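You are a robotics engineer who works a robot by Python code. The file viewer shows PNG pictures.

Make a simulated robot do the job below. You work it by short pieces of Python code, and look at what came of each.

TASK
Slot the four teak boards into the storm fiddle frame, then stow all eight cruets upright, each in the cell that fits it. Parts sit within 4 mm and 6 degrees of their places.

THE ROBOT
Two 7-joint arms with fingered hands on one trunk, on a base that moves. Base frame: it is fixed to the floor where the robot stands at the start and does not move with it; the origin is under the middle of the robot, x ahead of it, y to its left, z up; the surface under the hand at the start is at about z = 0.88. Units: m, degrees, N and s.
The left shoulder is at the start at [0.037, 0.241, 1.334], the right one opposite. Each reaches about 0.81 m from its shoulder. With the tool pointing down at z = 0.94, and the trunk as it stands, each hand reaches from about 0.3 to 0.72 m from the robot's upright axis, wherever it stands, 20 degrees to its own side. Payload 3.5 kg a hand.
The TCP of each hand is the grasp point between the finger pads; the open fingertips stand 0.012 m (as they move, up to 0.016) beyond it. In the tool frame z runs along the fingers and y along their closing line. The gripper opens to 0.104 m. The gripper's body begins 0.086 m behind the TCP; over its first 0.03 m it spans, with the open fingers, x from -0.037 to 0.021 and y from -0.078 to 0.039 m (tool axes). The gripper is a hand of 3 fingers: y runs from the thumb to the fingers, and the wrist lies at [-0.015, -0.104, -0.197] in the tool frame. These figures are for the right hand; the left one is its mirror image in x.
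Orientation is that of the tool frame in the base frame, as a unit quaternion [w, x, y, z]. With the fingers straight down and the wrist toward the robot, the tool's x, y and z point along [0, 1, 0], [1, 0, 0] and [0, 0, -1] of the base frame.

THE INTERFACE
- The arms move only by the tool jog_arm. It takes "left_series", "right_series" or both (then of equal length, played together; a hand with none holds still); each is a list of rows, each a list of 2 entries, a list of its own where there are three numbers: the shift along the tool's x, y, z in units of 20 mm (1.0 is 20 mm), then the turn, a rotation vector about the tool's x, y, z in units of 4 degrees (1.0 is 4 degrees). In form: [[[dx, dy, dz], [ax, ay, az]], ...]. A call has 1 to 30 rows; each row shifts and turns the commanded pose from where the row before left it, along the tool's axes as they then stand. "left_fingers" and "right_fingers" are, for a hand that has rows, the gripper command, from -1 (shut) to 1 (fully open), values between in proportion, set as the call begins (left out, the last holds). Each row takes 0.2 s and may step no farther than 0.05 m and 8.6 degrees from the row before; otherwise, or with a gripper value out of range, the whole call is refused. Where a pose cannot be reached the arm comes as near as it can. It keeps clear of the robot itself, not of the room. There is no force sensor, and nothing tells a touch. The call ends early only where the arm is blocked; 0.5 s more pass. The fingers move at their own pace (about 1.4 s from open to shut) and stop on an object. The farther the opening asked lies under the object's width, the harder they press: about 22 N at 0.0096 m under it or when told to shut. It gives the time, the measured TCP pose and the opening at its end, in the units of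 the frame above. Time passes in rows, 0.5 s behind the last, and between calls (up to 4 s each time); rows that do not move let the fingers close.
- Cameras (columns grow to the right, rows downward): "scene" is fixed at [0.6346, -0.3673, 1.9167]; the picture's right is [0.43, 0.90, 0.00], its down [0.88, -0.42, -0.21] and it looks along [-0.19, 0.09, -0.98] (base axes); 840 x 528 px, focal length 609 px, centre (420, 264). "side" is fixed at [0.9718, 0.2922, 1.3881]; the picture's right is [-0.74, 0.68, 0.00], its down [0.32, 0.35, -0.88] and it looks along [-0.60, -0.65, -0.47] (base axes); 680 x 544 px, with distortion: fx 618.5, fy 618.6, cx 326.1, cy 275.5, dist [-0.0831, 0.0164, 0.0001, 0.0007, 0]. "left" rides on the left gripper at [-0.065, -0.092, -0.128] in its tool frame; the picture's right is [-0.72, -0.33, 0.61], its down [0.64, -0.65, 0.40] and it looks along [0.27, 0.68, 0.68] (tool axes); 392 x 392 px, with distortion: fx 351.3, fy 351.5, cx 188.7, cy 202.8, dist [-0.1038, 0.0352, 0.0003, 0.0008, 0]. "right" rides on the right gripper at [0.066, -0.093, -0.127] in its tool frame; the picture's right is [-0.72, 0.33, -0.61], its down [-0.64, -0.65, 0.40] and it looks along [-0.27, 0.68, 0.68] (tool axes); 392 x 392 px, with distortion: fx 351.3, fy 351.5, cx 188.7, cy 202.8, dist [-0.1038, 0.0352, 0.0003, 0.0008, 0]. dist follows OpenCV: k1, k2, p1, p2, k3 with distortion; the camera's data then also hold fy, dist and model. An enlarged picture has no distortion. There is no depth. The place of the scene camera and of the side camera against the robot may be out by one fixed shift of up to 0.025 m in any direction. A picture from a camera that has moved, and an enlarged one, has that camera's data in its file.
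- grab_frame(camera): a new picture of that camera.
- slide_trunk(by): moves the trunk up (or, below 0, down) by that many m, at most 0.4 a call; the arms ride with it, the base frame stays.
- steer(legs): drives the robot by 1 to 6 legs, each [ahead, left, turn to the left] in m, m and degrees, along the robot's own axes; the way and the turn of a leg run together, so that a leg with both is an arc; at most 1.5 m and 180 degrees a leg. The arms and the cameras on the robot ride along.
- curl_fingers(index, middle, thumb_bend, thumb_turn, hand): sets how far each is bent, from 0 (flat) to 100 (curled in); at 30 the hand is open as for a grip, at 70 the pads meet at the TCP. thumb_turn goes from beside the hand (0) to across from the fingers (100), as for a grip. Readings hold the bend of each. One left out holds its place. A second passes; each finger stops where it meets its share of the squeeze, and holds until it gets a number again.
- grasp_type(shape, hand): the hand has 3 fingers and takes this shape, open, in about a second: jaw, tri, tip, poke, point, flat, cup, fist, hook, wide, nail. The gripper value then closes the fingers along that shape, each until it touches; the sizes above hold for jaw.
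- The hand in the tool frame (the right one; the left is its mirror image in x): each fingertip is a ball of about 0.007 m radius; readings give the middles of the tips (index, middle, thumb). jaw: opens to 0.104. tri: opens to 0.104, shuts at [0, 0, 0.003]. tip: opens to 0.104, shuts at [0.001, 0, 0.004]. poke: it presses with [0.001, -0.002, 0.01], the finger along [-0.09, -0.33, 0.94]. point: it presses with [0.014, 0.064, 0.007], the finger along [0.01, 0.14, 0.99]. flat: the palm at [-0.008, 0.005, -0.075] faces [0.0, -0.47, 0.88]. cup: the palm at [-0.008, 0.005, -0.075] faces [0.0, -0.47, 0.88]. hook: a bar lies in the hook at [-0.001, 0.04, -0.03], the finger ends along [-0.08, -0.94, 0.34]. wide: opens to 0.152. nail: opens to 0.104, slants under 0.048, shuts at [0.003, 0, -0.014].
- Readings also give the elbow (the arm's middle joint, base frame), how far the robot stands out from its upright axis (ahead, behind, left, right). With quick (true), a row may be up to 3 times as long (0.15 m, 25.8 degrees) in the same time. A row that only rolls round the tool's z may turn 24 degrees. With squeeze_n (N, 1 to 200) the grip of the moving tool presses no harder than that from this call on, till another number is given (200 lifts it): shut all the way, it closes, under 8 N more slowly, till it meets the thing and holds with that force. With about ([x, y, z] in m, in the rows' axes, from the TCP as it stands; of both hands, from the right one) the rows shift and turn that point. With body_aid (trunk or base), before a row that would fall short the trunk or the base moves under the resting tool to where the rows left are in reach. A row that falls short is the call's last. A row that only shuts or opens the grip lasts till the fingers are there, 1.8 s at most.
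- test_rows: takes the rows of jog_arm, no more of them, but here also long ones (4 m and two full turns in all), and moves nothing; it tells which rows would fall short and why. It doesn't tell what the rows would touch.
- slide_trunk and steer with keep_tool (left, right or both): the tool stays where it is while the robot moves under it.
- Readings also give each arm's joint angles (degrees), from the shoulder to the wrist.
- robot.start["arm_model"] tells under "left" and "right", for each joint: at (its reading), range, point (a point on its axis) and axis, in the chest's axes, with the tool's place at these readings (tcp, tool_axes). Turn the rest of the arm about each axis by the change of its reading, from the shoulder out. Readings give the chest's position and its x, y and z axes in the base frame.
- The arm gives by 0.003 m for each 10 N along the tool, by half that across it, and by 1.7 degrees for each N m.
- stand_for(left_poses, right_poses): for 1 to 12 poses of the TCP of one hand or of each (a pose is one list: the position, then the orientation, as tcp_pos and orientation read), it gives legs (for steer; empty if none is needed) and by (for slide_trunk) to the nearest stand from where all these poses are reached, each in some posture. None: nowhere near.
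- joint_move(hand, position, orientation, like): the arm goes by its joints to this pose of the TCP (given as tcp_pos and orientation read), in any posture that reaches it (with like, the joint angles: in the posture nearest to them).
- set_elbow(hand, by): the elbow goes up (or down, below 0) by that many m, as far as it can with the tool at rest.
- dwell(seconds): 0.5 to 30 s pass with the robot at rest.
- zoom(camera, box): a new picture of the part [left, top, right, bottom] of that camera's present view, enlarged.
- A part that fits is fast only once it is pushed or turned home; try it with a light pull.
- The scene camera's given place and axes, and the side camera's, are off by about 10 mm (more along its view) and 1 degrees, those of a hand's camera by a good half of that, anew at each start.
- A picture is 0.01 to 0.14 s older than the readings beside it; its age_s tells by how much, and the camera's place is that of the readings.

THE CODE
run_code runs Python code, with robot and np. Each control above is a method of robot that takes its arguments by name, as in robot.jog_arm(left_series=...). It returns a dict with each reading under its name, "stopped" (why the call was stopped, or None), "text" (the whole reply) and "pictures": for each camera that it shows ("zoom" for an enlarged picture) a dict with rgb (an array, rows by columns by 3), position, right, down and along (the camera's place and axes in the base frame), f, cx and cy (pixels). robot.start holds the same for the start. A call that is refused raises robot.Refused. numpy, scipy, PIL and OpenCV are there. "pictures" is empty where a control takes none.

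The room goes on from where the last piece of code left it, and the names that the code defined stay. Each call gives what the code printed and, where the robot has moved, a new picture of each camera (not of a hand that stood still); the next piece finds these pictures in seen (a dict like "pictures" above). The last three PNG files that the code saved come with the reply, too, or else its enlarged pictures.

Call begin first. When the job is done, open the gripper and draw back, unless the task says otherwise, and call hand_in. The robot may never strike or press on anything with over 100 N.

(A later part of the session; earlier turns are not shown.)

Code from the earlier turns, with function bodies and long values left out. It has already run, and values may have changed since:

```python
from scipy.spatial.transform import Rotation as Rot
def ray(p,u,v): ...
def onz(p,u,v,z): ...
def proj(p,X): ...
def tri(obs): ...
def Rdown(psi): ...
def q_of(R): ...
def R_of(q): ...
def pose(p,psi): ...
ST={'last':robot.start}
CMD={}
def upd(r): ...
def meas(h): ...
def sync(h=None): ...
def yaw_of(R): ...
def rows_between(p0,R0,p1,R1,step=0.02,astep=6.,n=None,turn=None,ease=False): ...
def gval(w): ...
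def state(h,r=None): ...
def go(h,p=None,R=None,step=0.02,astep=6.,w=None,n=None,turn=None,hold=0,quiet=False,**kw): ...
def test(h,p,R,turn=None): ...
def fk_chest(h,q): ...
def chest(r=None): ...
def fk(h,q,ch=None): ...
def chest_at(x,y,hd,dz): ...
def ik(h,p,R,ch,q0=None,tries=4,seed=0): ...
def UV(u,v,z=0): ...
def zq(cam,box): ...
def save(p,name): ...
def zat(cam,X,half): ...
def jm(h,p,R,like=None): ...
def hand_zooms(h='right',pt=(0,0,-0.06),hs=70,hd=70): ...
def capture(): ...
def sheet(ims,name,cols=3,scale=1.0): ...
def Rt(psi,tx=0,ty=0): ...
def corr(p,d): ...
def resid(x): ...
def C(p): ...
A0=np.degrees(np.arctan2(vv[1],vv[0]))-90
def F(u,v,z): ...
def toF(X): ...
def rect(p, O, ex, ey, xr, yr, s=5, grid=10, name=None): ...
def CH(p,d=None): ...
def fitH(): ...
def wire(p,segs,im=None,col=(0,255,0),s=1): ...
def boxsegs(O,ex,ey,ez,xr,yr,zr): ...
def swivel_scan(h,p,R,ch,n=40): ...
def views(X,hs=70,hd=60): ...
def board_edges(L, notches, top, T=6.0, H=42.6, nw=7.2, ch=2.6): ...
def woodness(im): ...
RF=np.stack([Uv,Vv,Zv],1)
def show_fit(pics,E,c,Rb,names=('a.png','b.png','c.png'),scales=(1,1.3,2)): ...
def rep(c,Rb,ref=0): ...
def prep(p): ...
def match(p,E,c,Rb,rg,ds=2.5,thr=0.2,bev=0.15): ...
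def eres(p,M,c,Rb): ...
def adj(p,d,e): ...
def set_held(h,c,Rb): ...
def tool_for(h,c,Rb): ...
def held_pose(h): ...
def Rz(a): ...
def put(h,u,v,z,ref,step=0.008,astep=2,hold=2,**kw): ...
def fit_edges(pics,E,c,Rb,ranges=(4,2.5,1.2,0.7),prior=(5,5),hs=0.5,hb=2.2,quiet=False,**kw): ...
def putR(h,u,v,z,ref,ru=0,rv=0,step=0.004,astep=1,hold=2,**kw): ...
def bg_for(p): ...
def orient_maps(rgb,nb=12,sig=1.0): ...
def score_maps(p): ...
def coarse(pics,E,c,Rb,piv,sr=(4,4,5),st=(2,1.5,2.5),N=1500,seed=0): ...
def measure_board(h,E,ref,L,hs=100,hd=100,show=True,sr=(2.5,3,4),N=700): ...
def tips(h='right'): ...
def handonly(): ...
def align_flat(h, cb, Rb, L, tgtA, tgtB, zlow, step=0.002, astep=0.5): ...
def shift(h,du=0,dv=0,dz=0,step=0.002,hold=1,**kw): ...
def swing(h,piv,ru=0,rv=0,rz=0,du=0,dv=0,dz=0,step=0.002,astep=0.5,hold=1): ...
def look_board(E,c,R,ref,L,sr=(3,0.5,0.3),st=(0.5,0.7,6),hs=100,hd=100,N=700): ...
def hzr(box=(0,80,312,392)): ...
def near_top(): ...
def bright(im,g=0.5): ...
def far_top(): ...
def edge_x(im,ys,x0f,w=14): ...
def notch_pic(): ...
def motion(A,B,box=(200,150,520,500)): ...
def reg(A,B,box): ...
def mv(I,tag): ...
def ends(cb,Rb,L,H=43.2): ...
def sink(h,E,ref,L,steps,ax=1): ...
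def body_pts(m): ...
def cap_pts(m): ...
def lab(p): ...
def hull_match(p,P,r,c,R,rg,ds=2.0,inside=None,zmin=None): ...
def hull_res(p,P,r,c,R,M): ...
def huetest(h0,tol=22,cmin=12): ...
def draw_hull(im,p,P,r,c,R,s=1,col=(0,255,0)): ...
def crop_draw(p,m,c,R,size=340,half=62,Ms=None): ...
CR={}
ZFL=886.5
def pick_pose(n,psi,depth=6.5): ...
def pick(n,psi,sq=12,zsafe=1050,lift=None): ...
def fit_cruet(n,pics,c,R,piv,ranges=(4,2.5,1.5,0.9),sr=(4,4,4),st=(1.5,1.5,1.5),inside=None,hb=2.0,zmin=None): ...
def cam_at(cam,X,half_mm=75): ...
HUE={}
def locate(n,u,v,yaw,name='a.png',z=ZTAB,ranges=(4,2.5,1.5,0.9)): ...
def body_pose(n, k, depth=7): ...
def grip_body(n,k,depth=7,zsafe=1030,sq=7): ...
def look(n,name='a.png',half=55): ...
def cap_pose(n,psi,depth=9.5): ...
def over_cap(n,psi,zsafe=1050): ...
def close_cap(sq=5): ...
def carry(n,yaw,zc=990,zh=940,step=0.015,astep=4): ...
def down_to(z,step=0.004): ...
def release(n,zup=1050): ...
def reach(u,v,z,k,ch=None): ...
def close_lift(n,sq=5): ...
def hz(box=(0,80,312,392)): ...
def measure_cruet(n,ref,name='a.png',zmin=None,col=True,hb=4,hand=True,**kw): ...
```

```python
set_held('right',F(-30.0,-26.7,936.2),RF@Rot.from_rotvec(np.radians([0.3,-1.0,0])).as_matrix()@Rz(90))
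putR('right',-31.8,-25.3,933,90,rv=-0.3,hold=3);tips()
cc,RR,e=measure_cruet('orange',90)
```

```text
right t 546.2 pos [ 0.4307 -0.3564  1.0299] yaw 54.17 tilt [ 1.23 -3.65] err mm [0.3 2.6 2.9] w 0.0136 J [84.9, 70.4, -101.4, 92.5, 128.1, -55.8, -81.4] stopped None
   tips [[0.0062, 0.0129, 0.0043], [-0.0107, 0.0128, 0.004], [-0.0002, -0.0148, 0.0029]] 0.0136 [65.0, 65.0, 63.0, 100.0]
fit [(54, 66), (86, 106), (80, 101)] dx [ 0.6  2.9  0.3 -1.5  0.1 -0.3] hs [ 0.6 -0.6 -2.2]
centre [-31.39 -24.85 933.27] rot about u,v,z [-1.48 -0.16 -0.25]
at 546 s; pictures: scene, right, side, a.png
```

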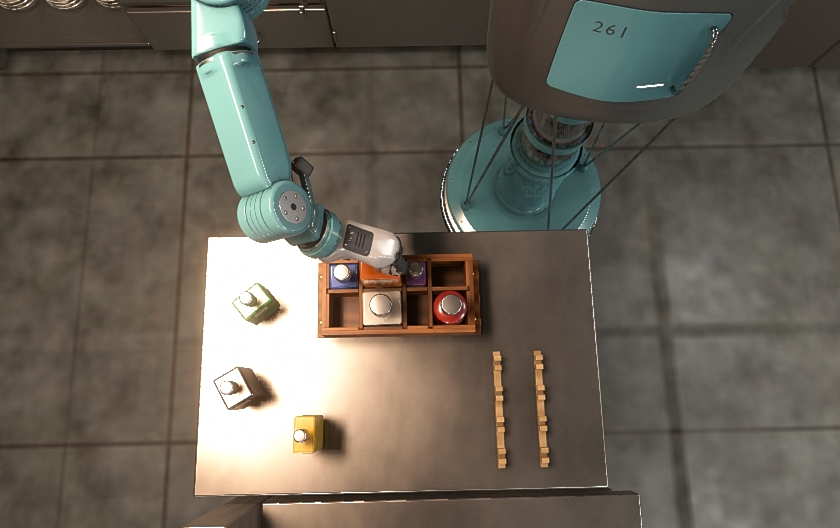

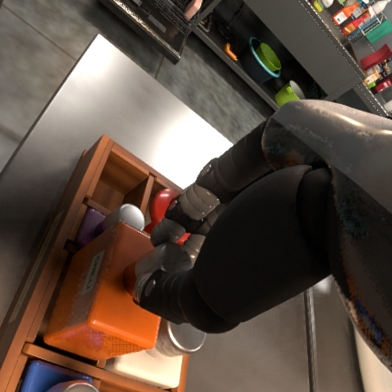

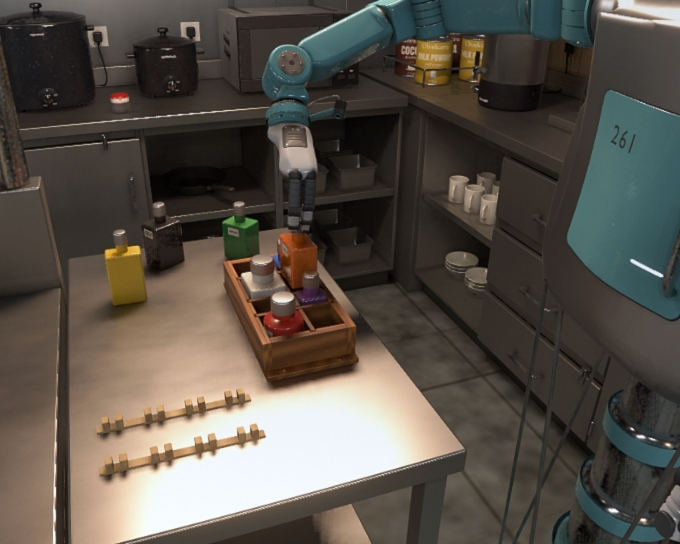

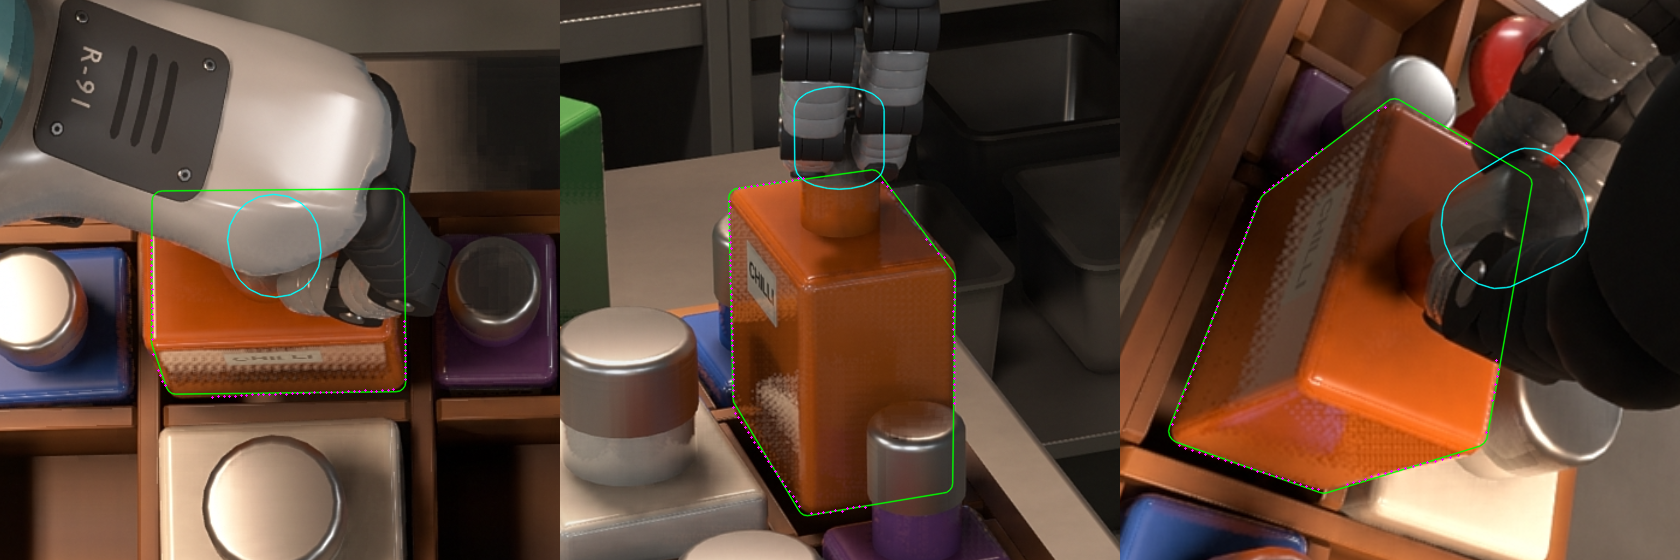

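```python
set_held('right',F(-31.3,-25.0,933.0),RF@Rz(90))
shift('right',du=-0.4,dv=-0.2,dz=-10,step=0.002,hold=2);tips()
look('orange',half=60)
```

```text
tips [[0.0062, 0.0129, 0.0043], [-0.0107, 0.0128, 0.004], [-0.0002, -0.0148, 0.0029]] 0.0136 [65.0, 65.0, 63.0, 100.0]
at 548 s; pictures: scene, right, side, a.png
```

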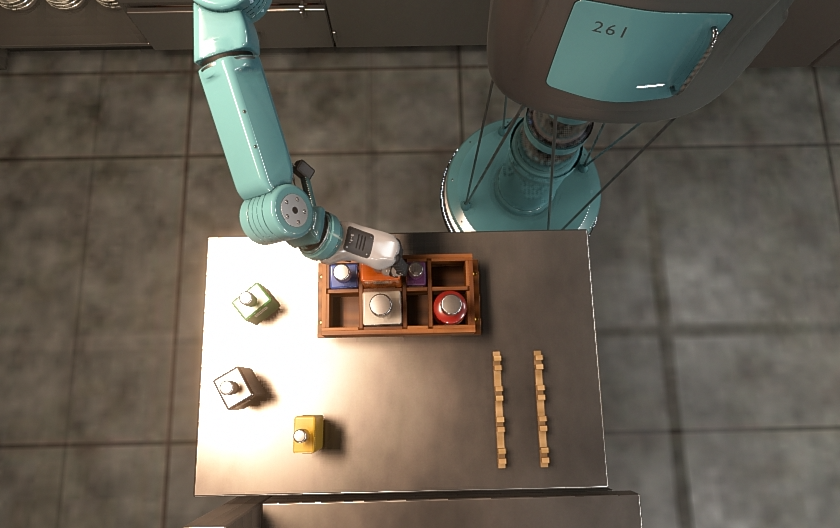

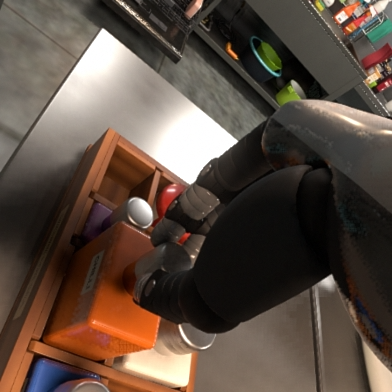

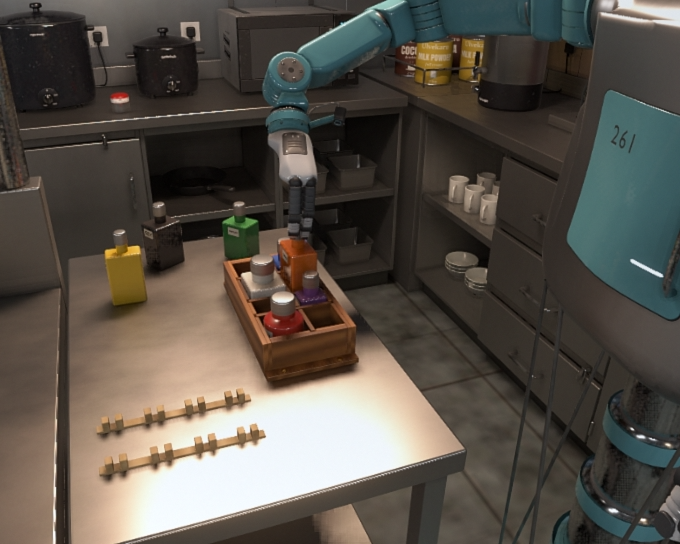

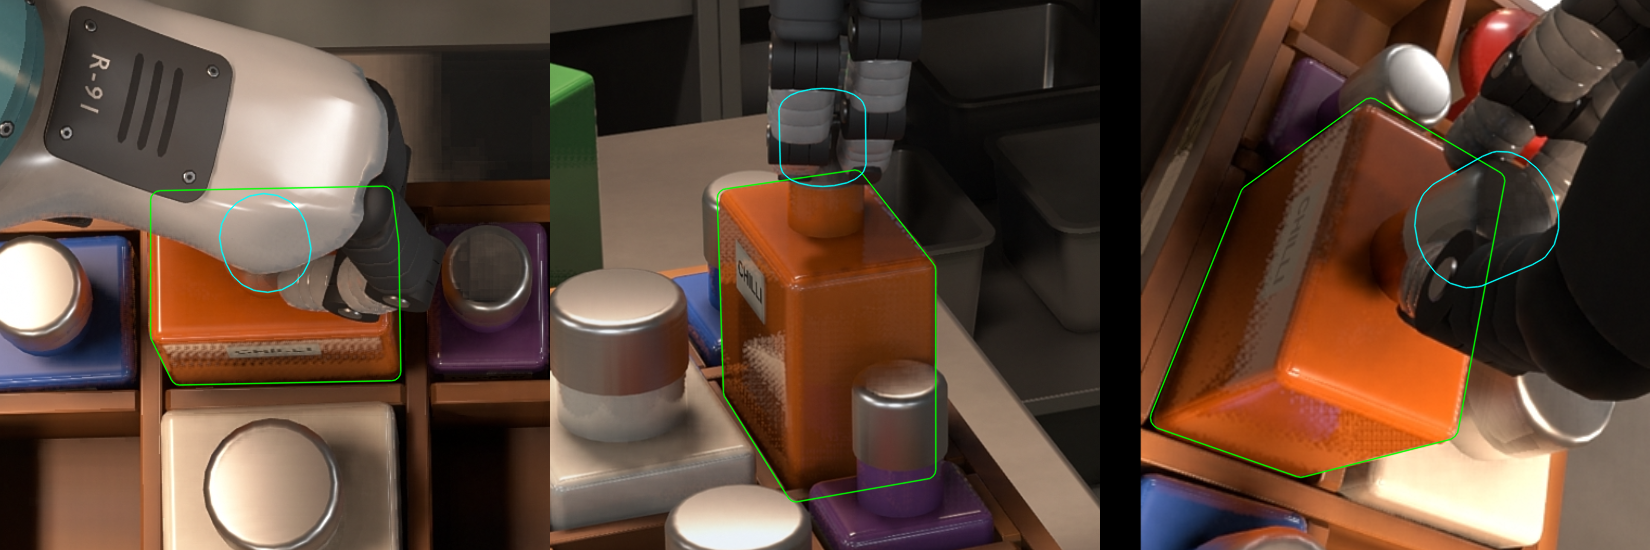

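```python
down_to(ZFL+0.3)
look('orange',half=60)
```

```text
tips [[0.0062, 0.0129, 0.0043], [-0.0107, 0.0128, 0.004], [-0.0002, -0.0148, 0.0029]] 0.0137 [65.0, 65.0, 63.0, 100.0]
right t 550.6 pos [ 0.4305 -0.3586  0.9839] yaw 54.28 tilt [ 1.09 -3.72] err mm [0.5 0.4 3.1] w 0.0137 J [78.0, 67.5, -101.0, 87.9, 129.7, -51.8, -87.2] stopped None
at 551 s; pictures: scene, right, side, a.png
```

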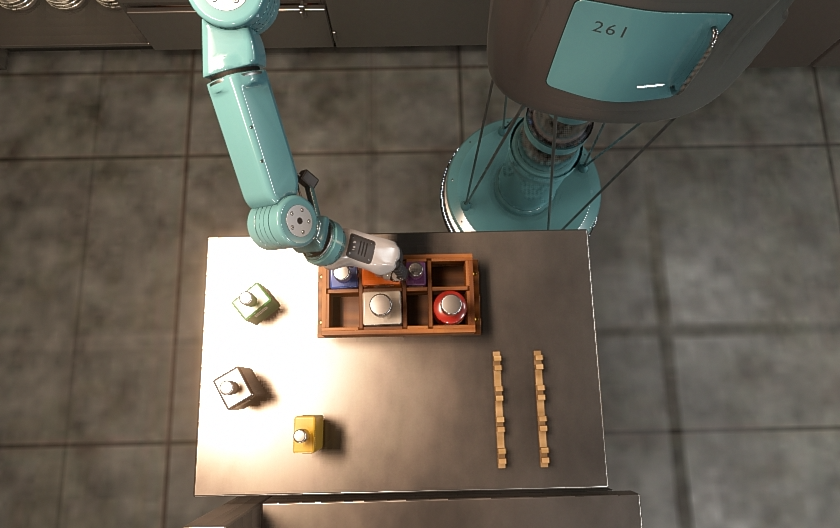

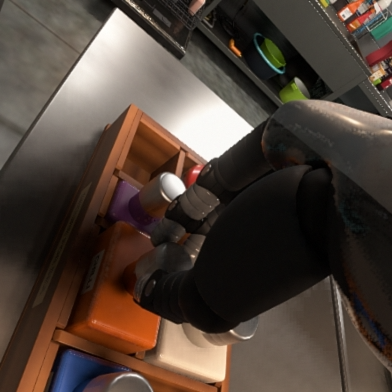

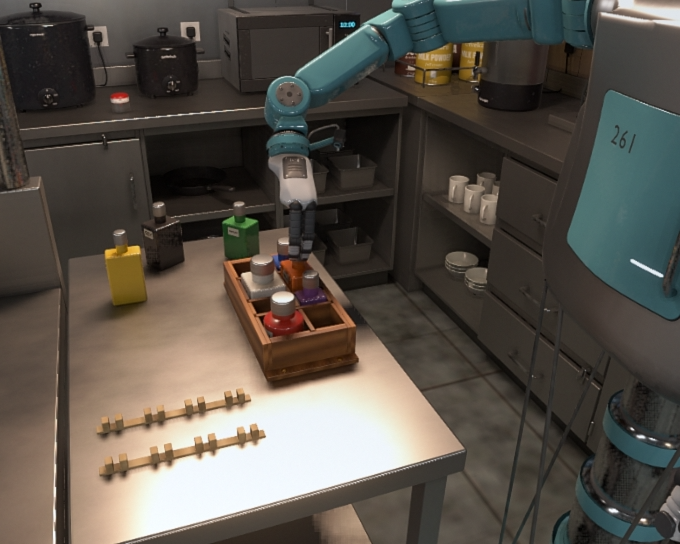

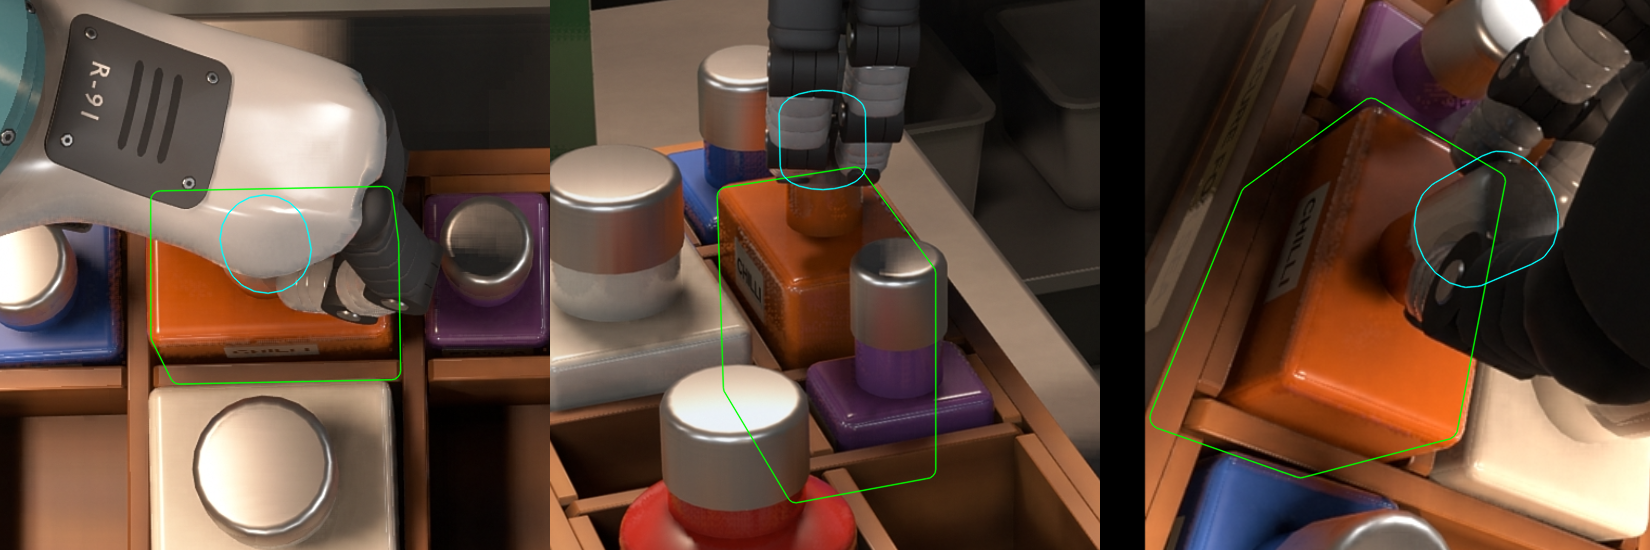

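```python
release('orange',1050)
p,R=cap_pose('green',-50);test('right',p+[0,0,0.07],R)
over_cap('green',-50,zsafe=1050)
state('right')
look('green',half=62)
```

```text
tips [[0.0062, 0.0251, 0.0031], [-0.0108, 0.0249, 0.0044], [0.0003, -0.0263, 0.0031]] 0.0372 [56.0, 56.0, 56.0, 100.0]
right t 555.8 pos [ 0.4309 -0.3586  1.0526] yaw 54.28 tilt [ 1.12 -3.61] err mm [0.9 0.4 2.6] w 0.0372 J [85.0, 71.8, -97.2, 94.0, 126.3, -59.0, -78.1] stopped None
every row is in reach
right fingertips at the last pose, as now bent (base frame): [[0.404, -0.592, 1.045], [0.388, -0.597, 1.045], [0.384, -0.545, 1.046]]
err above [-1.2  2.   1.7] 0.0385
   tips [[0.0058, 0.0198, 0.0036], [-0.0104, 0.0212, 0.0041], [0.0003, -0.0211, 0.003]] 0.0279 [60.0, 59.0, 59.0, 100.0]
right t 564.5 pos [ 0.3921 -0.5693  0.9785] yaw -73.20 tilt [ 0.03 -0.23] err mm [-0.2  1.5  2.3] w 0.0279 J [81.7, 70.4, -106.0, 87.0, 45.3, -51.6, 84.4] stopped None
at 565 s; pictures: scene, right, side, a.png
```

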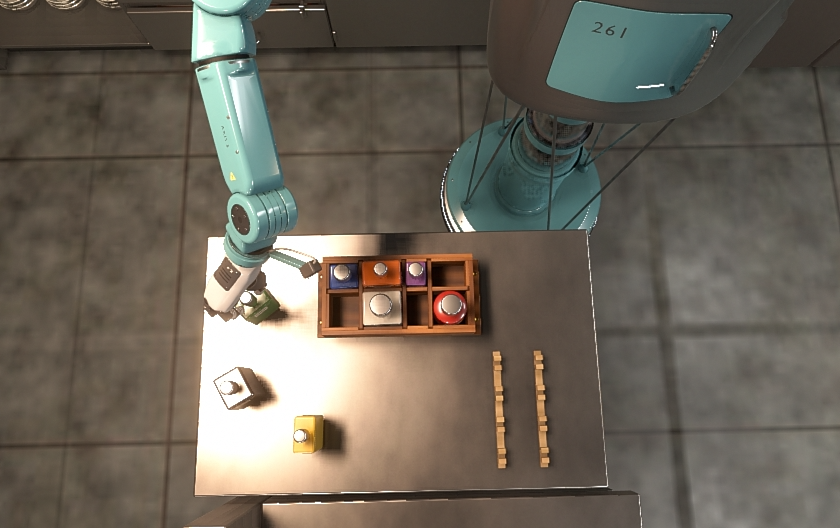

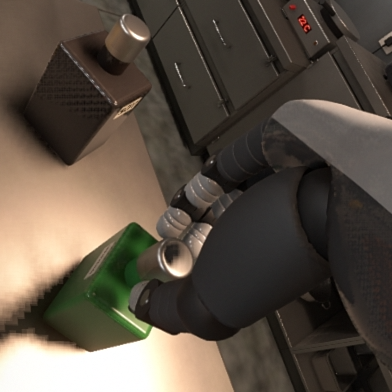

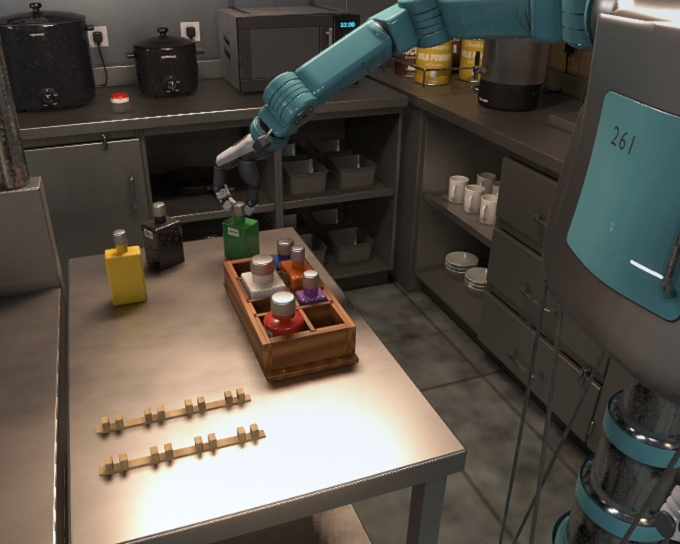

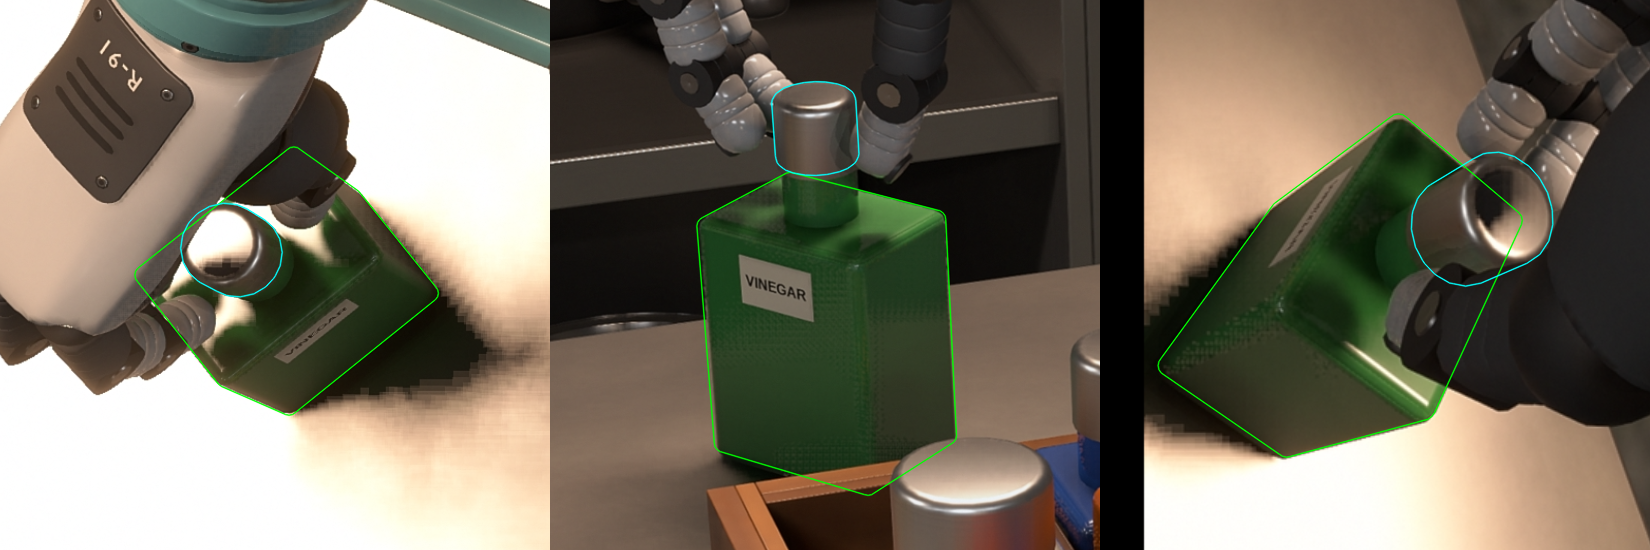

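```python
def close_lift(n,sq=5,**kw):
    close_cap(sq);w=ST['last']['right_grip_width']*1000;d=CR[n]['d']
    if d-10<w<d-1:
        shift('right',dz=15,step=0.004,hold=3);tips();return measure_cruet(n,CR[n]['yaw'],**kw)
    print('ODD WIDTH',w);look(n)
r=close_lift('green',5,col=False)
```

```text
tips [[0.0062, 0.015, 0.004], [-0.011, 0.015, 0.0031], [-0.0003, -0.0167, 0.003]] 0.019 [64.0, 65.0, 62.0, 100.0]
   tips [[0.0062, 0.015, 0.004], [-0.0114, 0.0139, 0.0037], [-0.0003, -0.0167, 0.003]] 0.0173 [65.0, 65.0, 62.0, 100.0]
   tips [[0.006, 0.014, 0.0031], [-0.0114, 0.0139, 0.0037], [-0.0003, -0.016, 0.0028]] 0.016 [65.0, 65.0, 64.0, 100.0]
fit [(73, 97), (85, 122), (106, 120)] dx [-0.7 -1.8 -2.   1.3 -0.5  0.3] hs [0.4 1.6 0.1]
centre [  10.61 -237.    891.68] rot about u,v,z [ 1.27 -0.49  0.28]
at 569 s; pictures: scene, right, side, a.png
```

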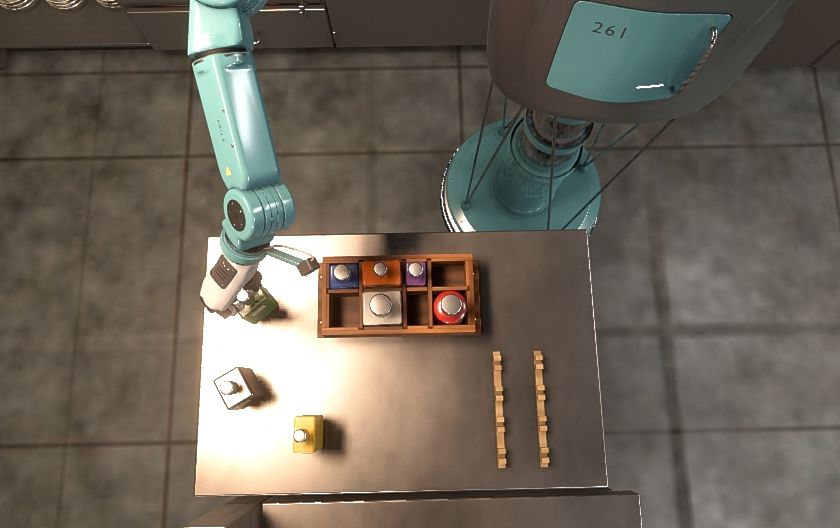

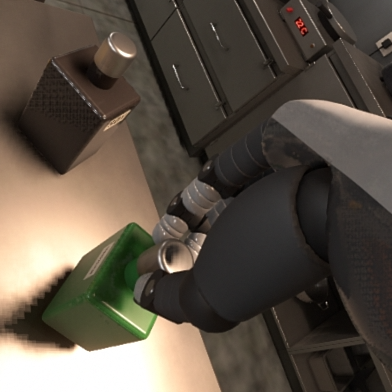

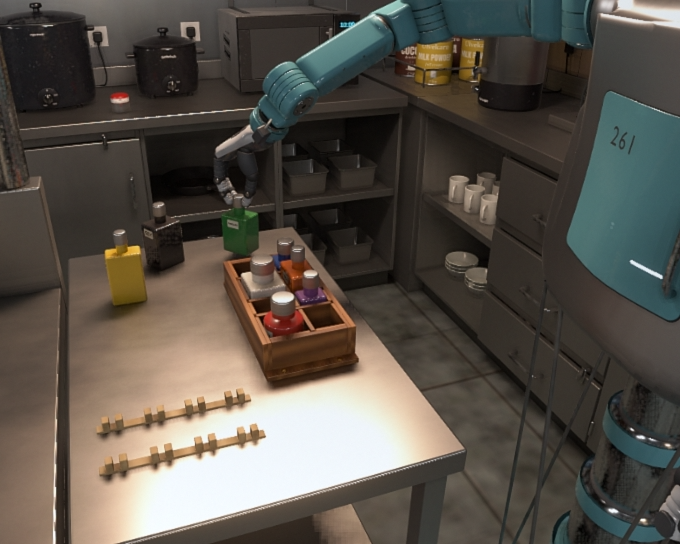

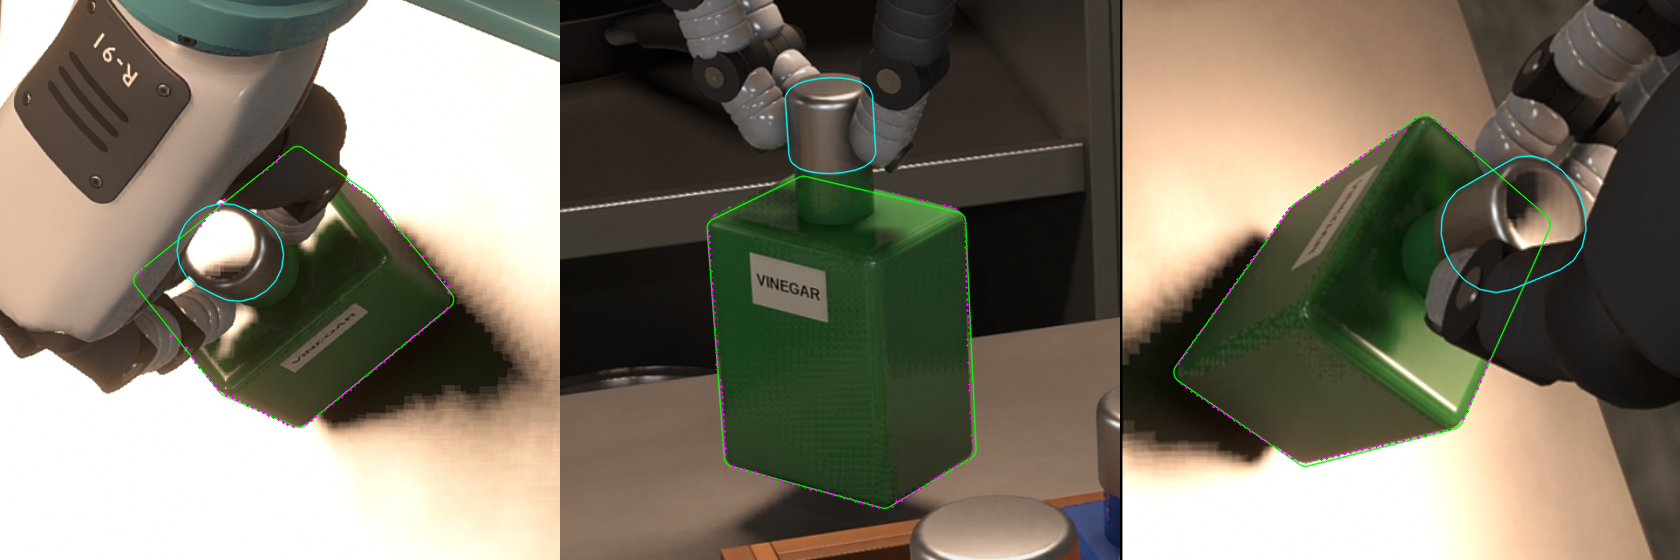

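```python
shift('right',dz=1000-toF(held_pose('right')[0])[2],step=0.012,hold=0)
p,R=tool_for('right',F(-31.8,85,1000),RF@Rz(180));print(yaw_of(R)-A0)
t=robot.test_rows(right_series=rows_between(*CMD['right'],p,R,n=24))['text'];print(t)
if 'every row' in t:
    carry('green',180,zc=1000,zh=945,step=0.012,astep=4)
    cc,RR,e=measure_cruet('green',180,col=False)
```

```text
90.67072447210427
every row is in reach
right fingertips at the last pose, as now bent (base frame): [[0.473, -0.239, 1.098], [0.489, -0.246, 1.098], [0.467, -0.269, 1.098]]
   tips [[0.0054, 0.0145, 0.0034], [-0.0114, 0.0139, 0.0037], [-0.0013, -0.0152, 0.0026]] 0.0159 [65.0, 65.0, 64.0, 100.0]
right t 581.5 pos [ 0.4724 -0.2558  1.0451] yaw 67.63 tilt [ 0.21 -1.33] err mm [-0.7 -0.2  0.6] w 0.0176 J [85.7, 59.0, -97.9, 101.4, 118.9, -57.3, -68.9] stopped None
   tips [[0.0054, 0.0145, 0.0034], [-0.0112, 0.0138, 0.0035], [0.0003, -0.0161, 0.0027]] 0.0176 [65.0, 65.0, 63.0, 100.0]
fit [(49, 63), (109, 138), (106, 117)] dx [-2.1  2.3 -1.1 -1.4 -0.   1. ] hs [ 0.1 -1.3 -0.4]
centre [-33.78  84.87 943.96] rot about u,v,z [-1.45 -0.04  1.04]
at 582 s; pictures: scene, right, side, a.png
```

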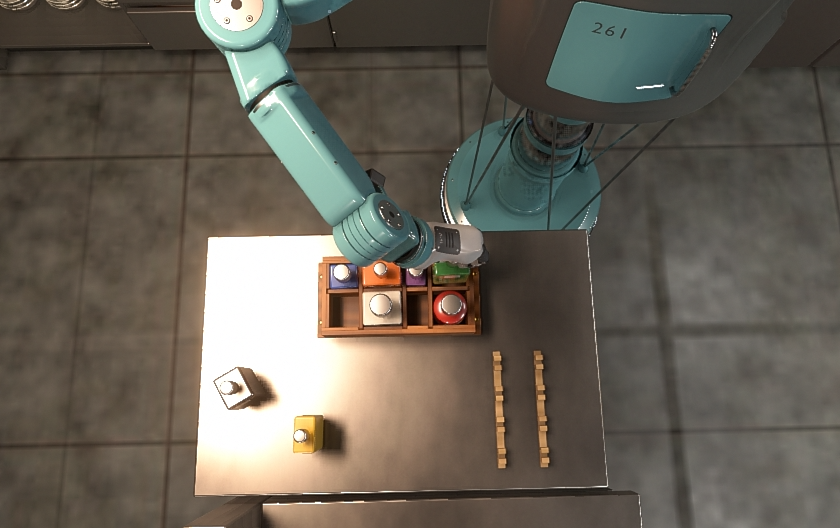

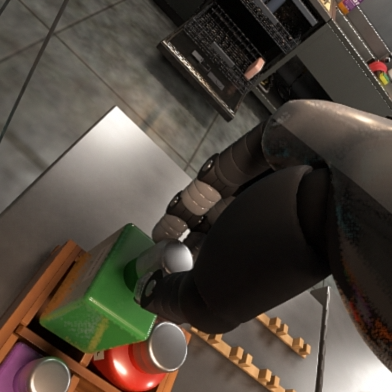

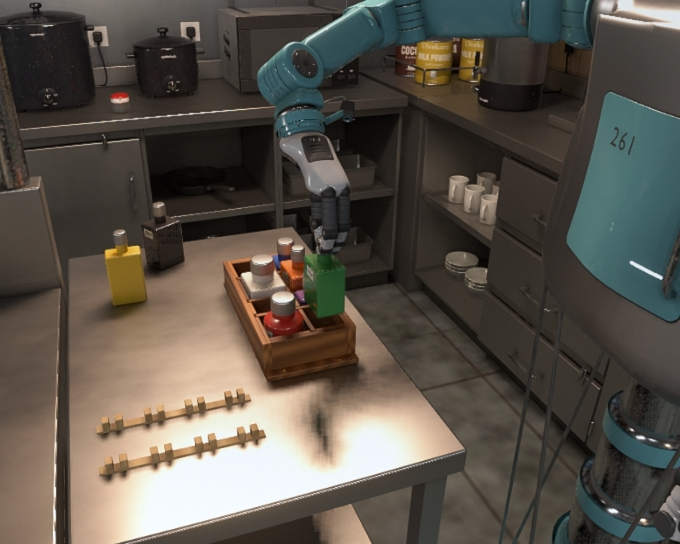

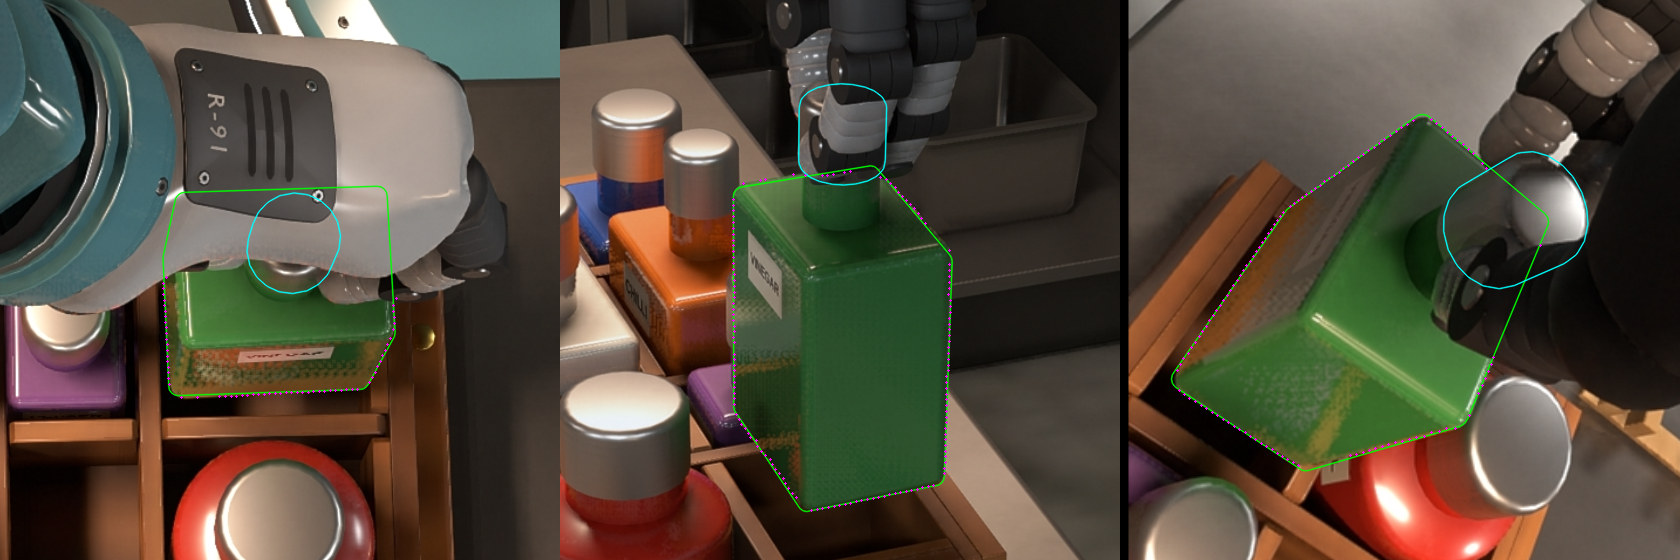

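```python
putR('right',-31.8,85,934,180,ru=-0.3,hold=4);tips()
cc,RR,e=measure_cruet('green',180,col=False)
```

```text
right t 583.0 pos [ 0.474  -0.2569  1.036 ] yaw 66.81 tilt [ 1.05 -1.74] err mm [-0.2  1.2  1.5] w 0.0159 J [84.0, 58.9, -97.7, 100.2, 119.4, -56.1, -70.3] stopped None
   tips [[0.006, 0.0152, 0.0035], [-0.0109, 0.0142, 0.0032], [0.0003, -0.0161, 0.0027]] 0.0159 [64.0, 65.0, 63.0, 100.0]
fit [(42, 60), (133, 147), (44, 59)] dx [-0.4 -0.8  0.9  0.5 -1.5 -3.4] hs [-2.7 -2.9  2.3]
centre [-29.44  84.76 934.99] rot about u,v,z [ 0.15 -1.49 -3.36]
at 583 s; pictures: scene, right, side, a.png
```

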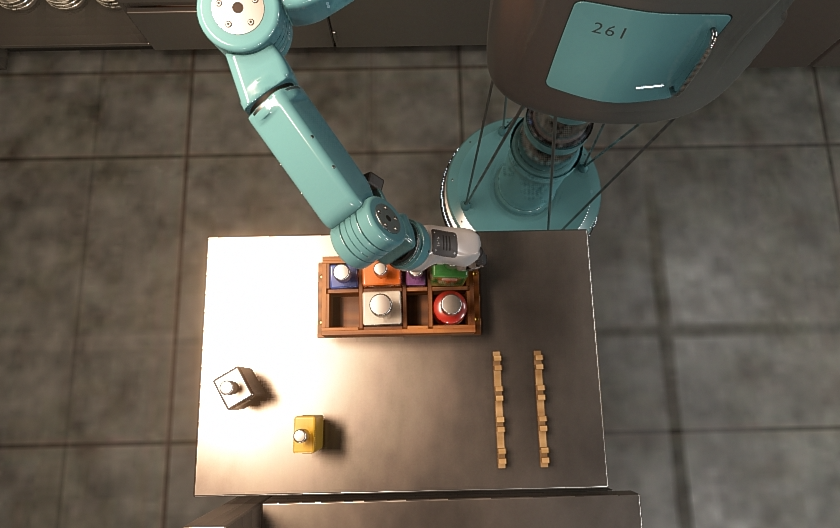

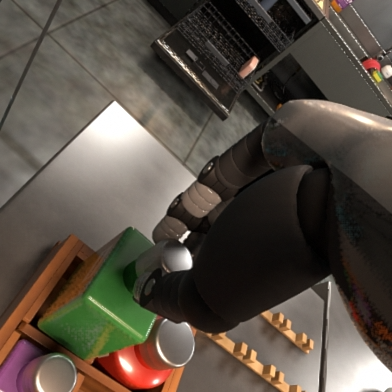

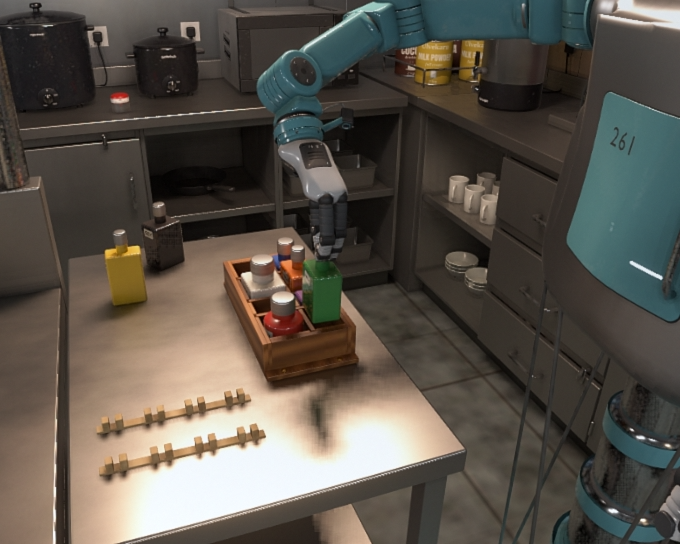

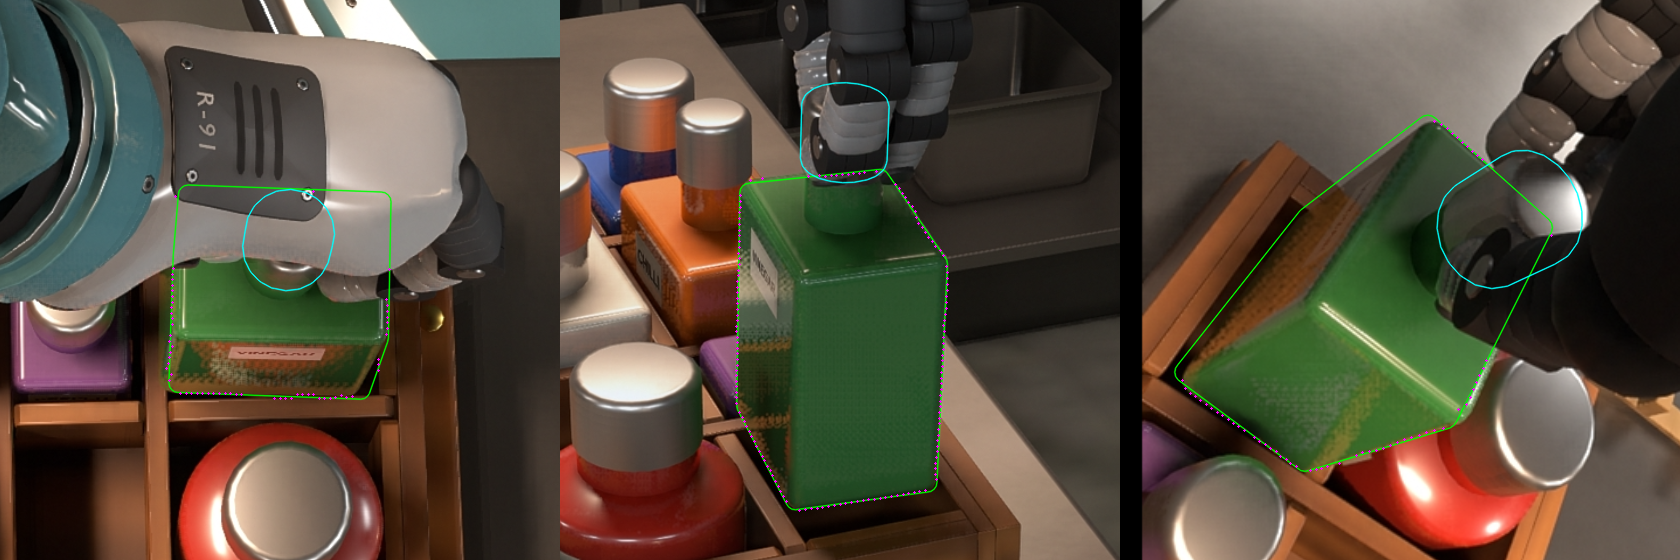

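```python
set_held('right',F(-30,84.8,934.5),RF@Rot.from_rotvec(np.radians([0,-1,0])).as_matrix()@Rz(178.5))
cc,RR,e=measure_cruet('green',180,col=True,name='b.png')
go('right',hold=5,quiet=True);tips()
cc,RR,e=measure_cruet('green',180,col=True)
```

```text
fit [(16, 18), (99, 111), (51, 59)] dx [-0.1  1.2 -0.6 -2.6  0.2 -1.5] hs [ 1.4 -0.8  0.4]
centre [-30.41  81.37 933.95] rot about u,v,z [-2.6  -0.88 -3.  ]
   tips [[0.006, 0.0152, 0.0035], [-0.0109, 0.0142, 0.0032], [0.0003, -0.0161, 0.0027]] 0.0159 [64.0, 65.0, 63.0, 100.0]
fit [(15, 16), (100, 111), (53, 60)] dx [-0.1 -0.1  0.  -0.  -0.2 -0. ] hs [ 1.3 -1.   0.6]
centre [-30.11  81.2  933.99] rot about u,v,z [-2.61 -1.09 -3.01]
at 584 s; pictures: scene, side, b.png, a.png
```

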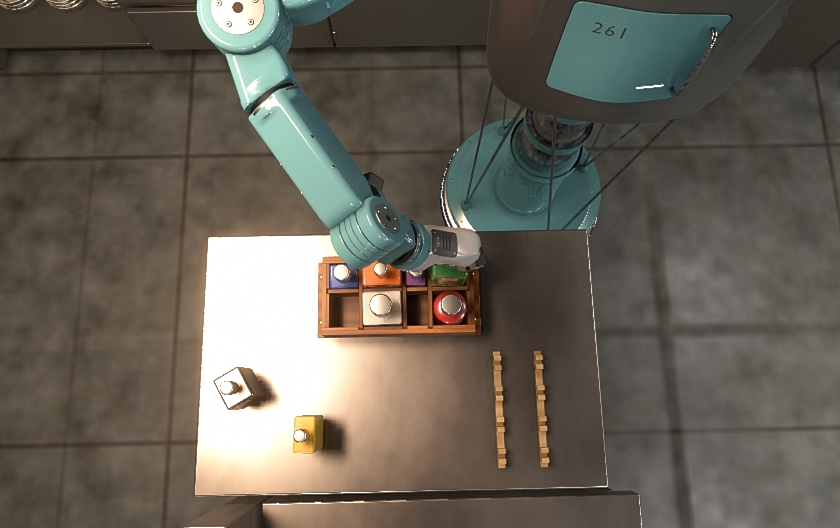

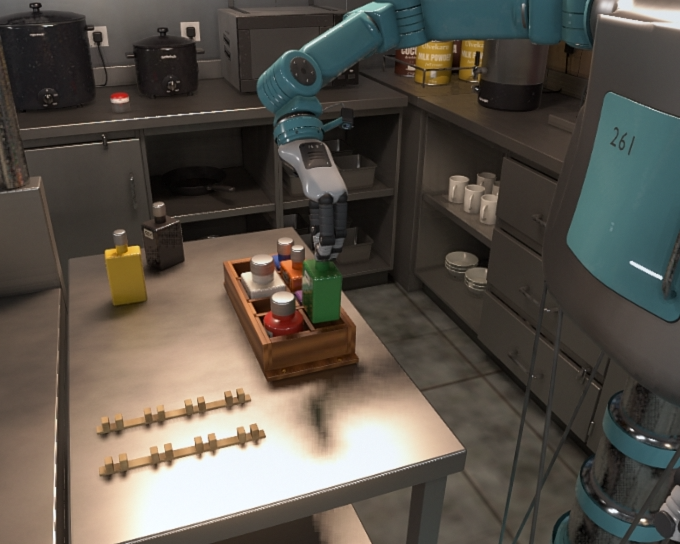

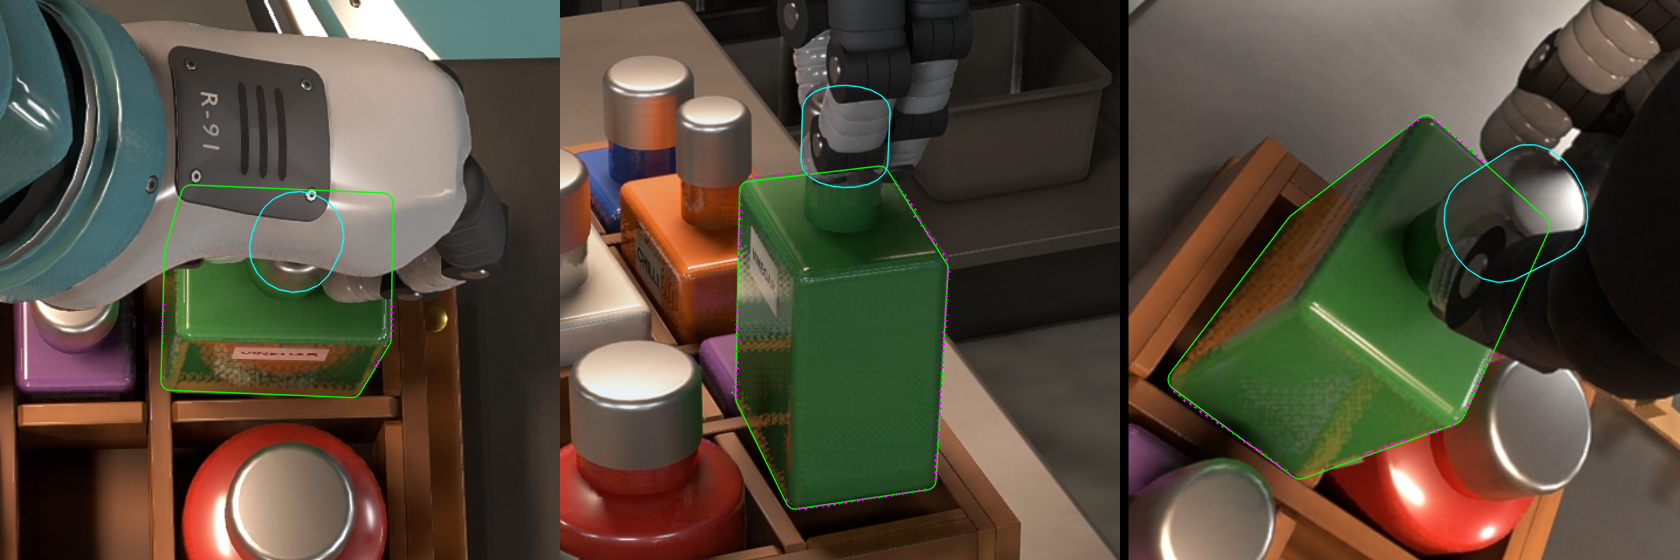

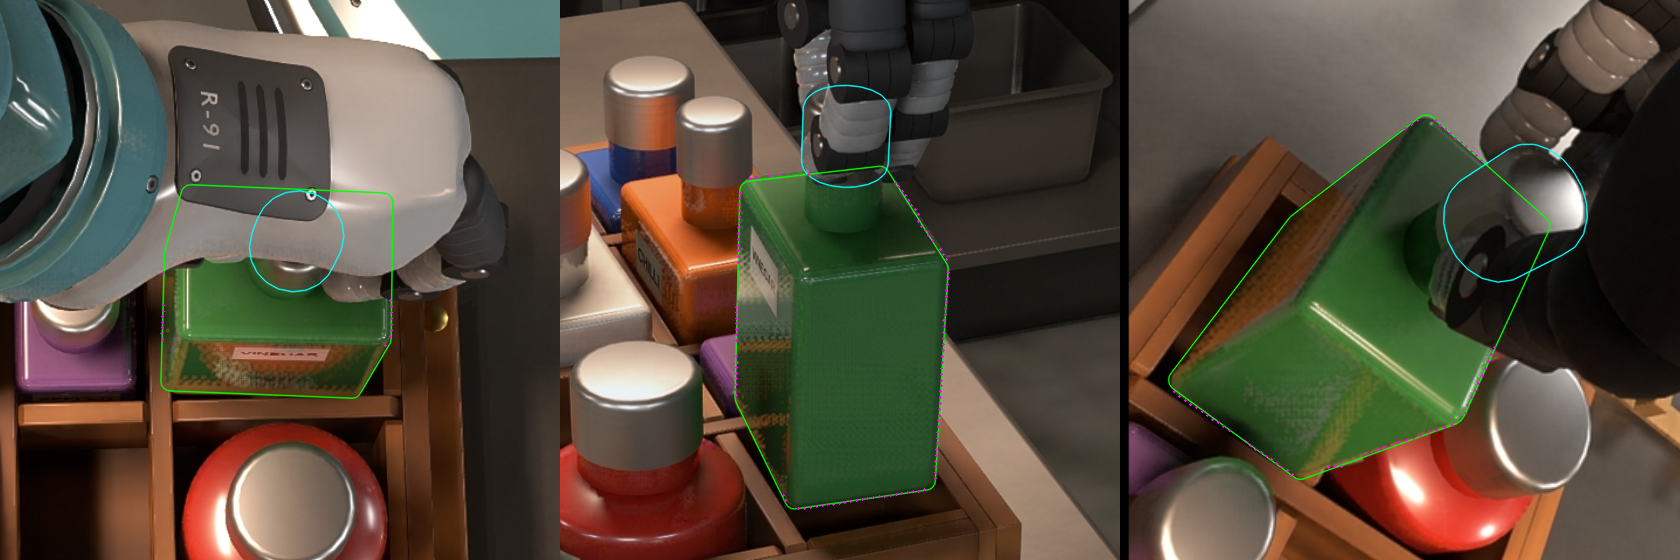

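```python
X=F(-31,83,960);ps=cam_at('scene',X,45);pd=cam_at('side',X,60)
save(ps['rgb'],'a.png');save(pd['rgb'],'b.png')
print(ps['rgb'].shape,pd['rgb'].shape)
m=CR['green']
for nm,(c,R) in {'A':(F(-29.44,84.76,934.99),RF@Rot.from_rotvec(np.radians([0.15,-1.49,-3.36])).as_matrix()),'B':(F(-30.11,81.2,934),RF@Rot.from_rotvec(np.radians([-2.61,-1.09,-3.01])).as_matrix())}.items():
    P=np.array([[sa*m['a']/2,sb*m['b']/2,z] for z in (0,m['h']) for sa,sb in [(1,-1),(1,1),(-1,1),(-1,-1)]])
    print(nm,proj(ps,c+P@R.T/1000).round().tolist(),proj(pd,c+P@R.T/1000).round().tolist())
```

```text
(528, 840, 3) (545, 680, 3)
A [[264.0, 410.0], [577.0, 421.0], [582.0, 194.0], [272.0, 182.0], [272.0, 323.0], [608.0, 335.0], [613.0, 92.0], [280.0, 80.0]] [[216.0, 325.0], [281.0, 449.0], [460.0, 425.0], [387.0, 304.0], [220.0, 52.0], [287.0, 165.0], [474.0, 144.0], [398.0, 33.0]]
B [[244.0, 407.0], [556.0, 420.0], [560.0, 192.0], [251.0, 179.0], [272.0, 323.0], [606.0, 337.0], [609.0, 94.0], [278.0, 80.0]] [[214.0, 317.0], [279.0, 450.0], [457.0, 424.0], [384.0, 294.0], [220.0, 51.0], [288.0, 175.0], [474.0, 152.0], [397.0, 31.0]]
at 584 s; pictures: a.png, b.png
```

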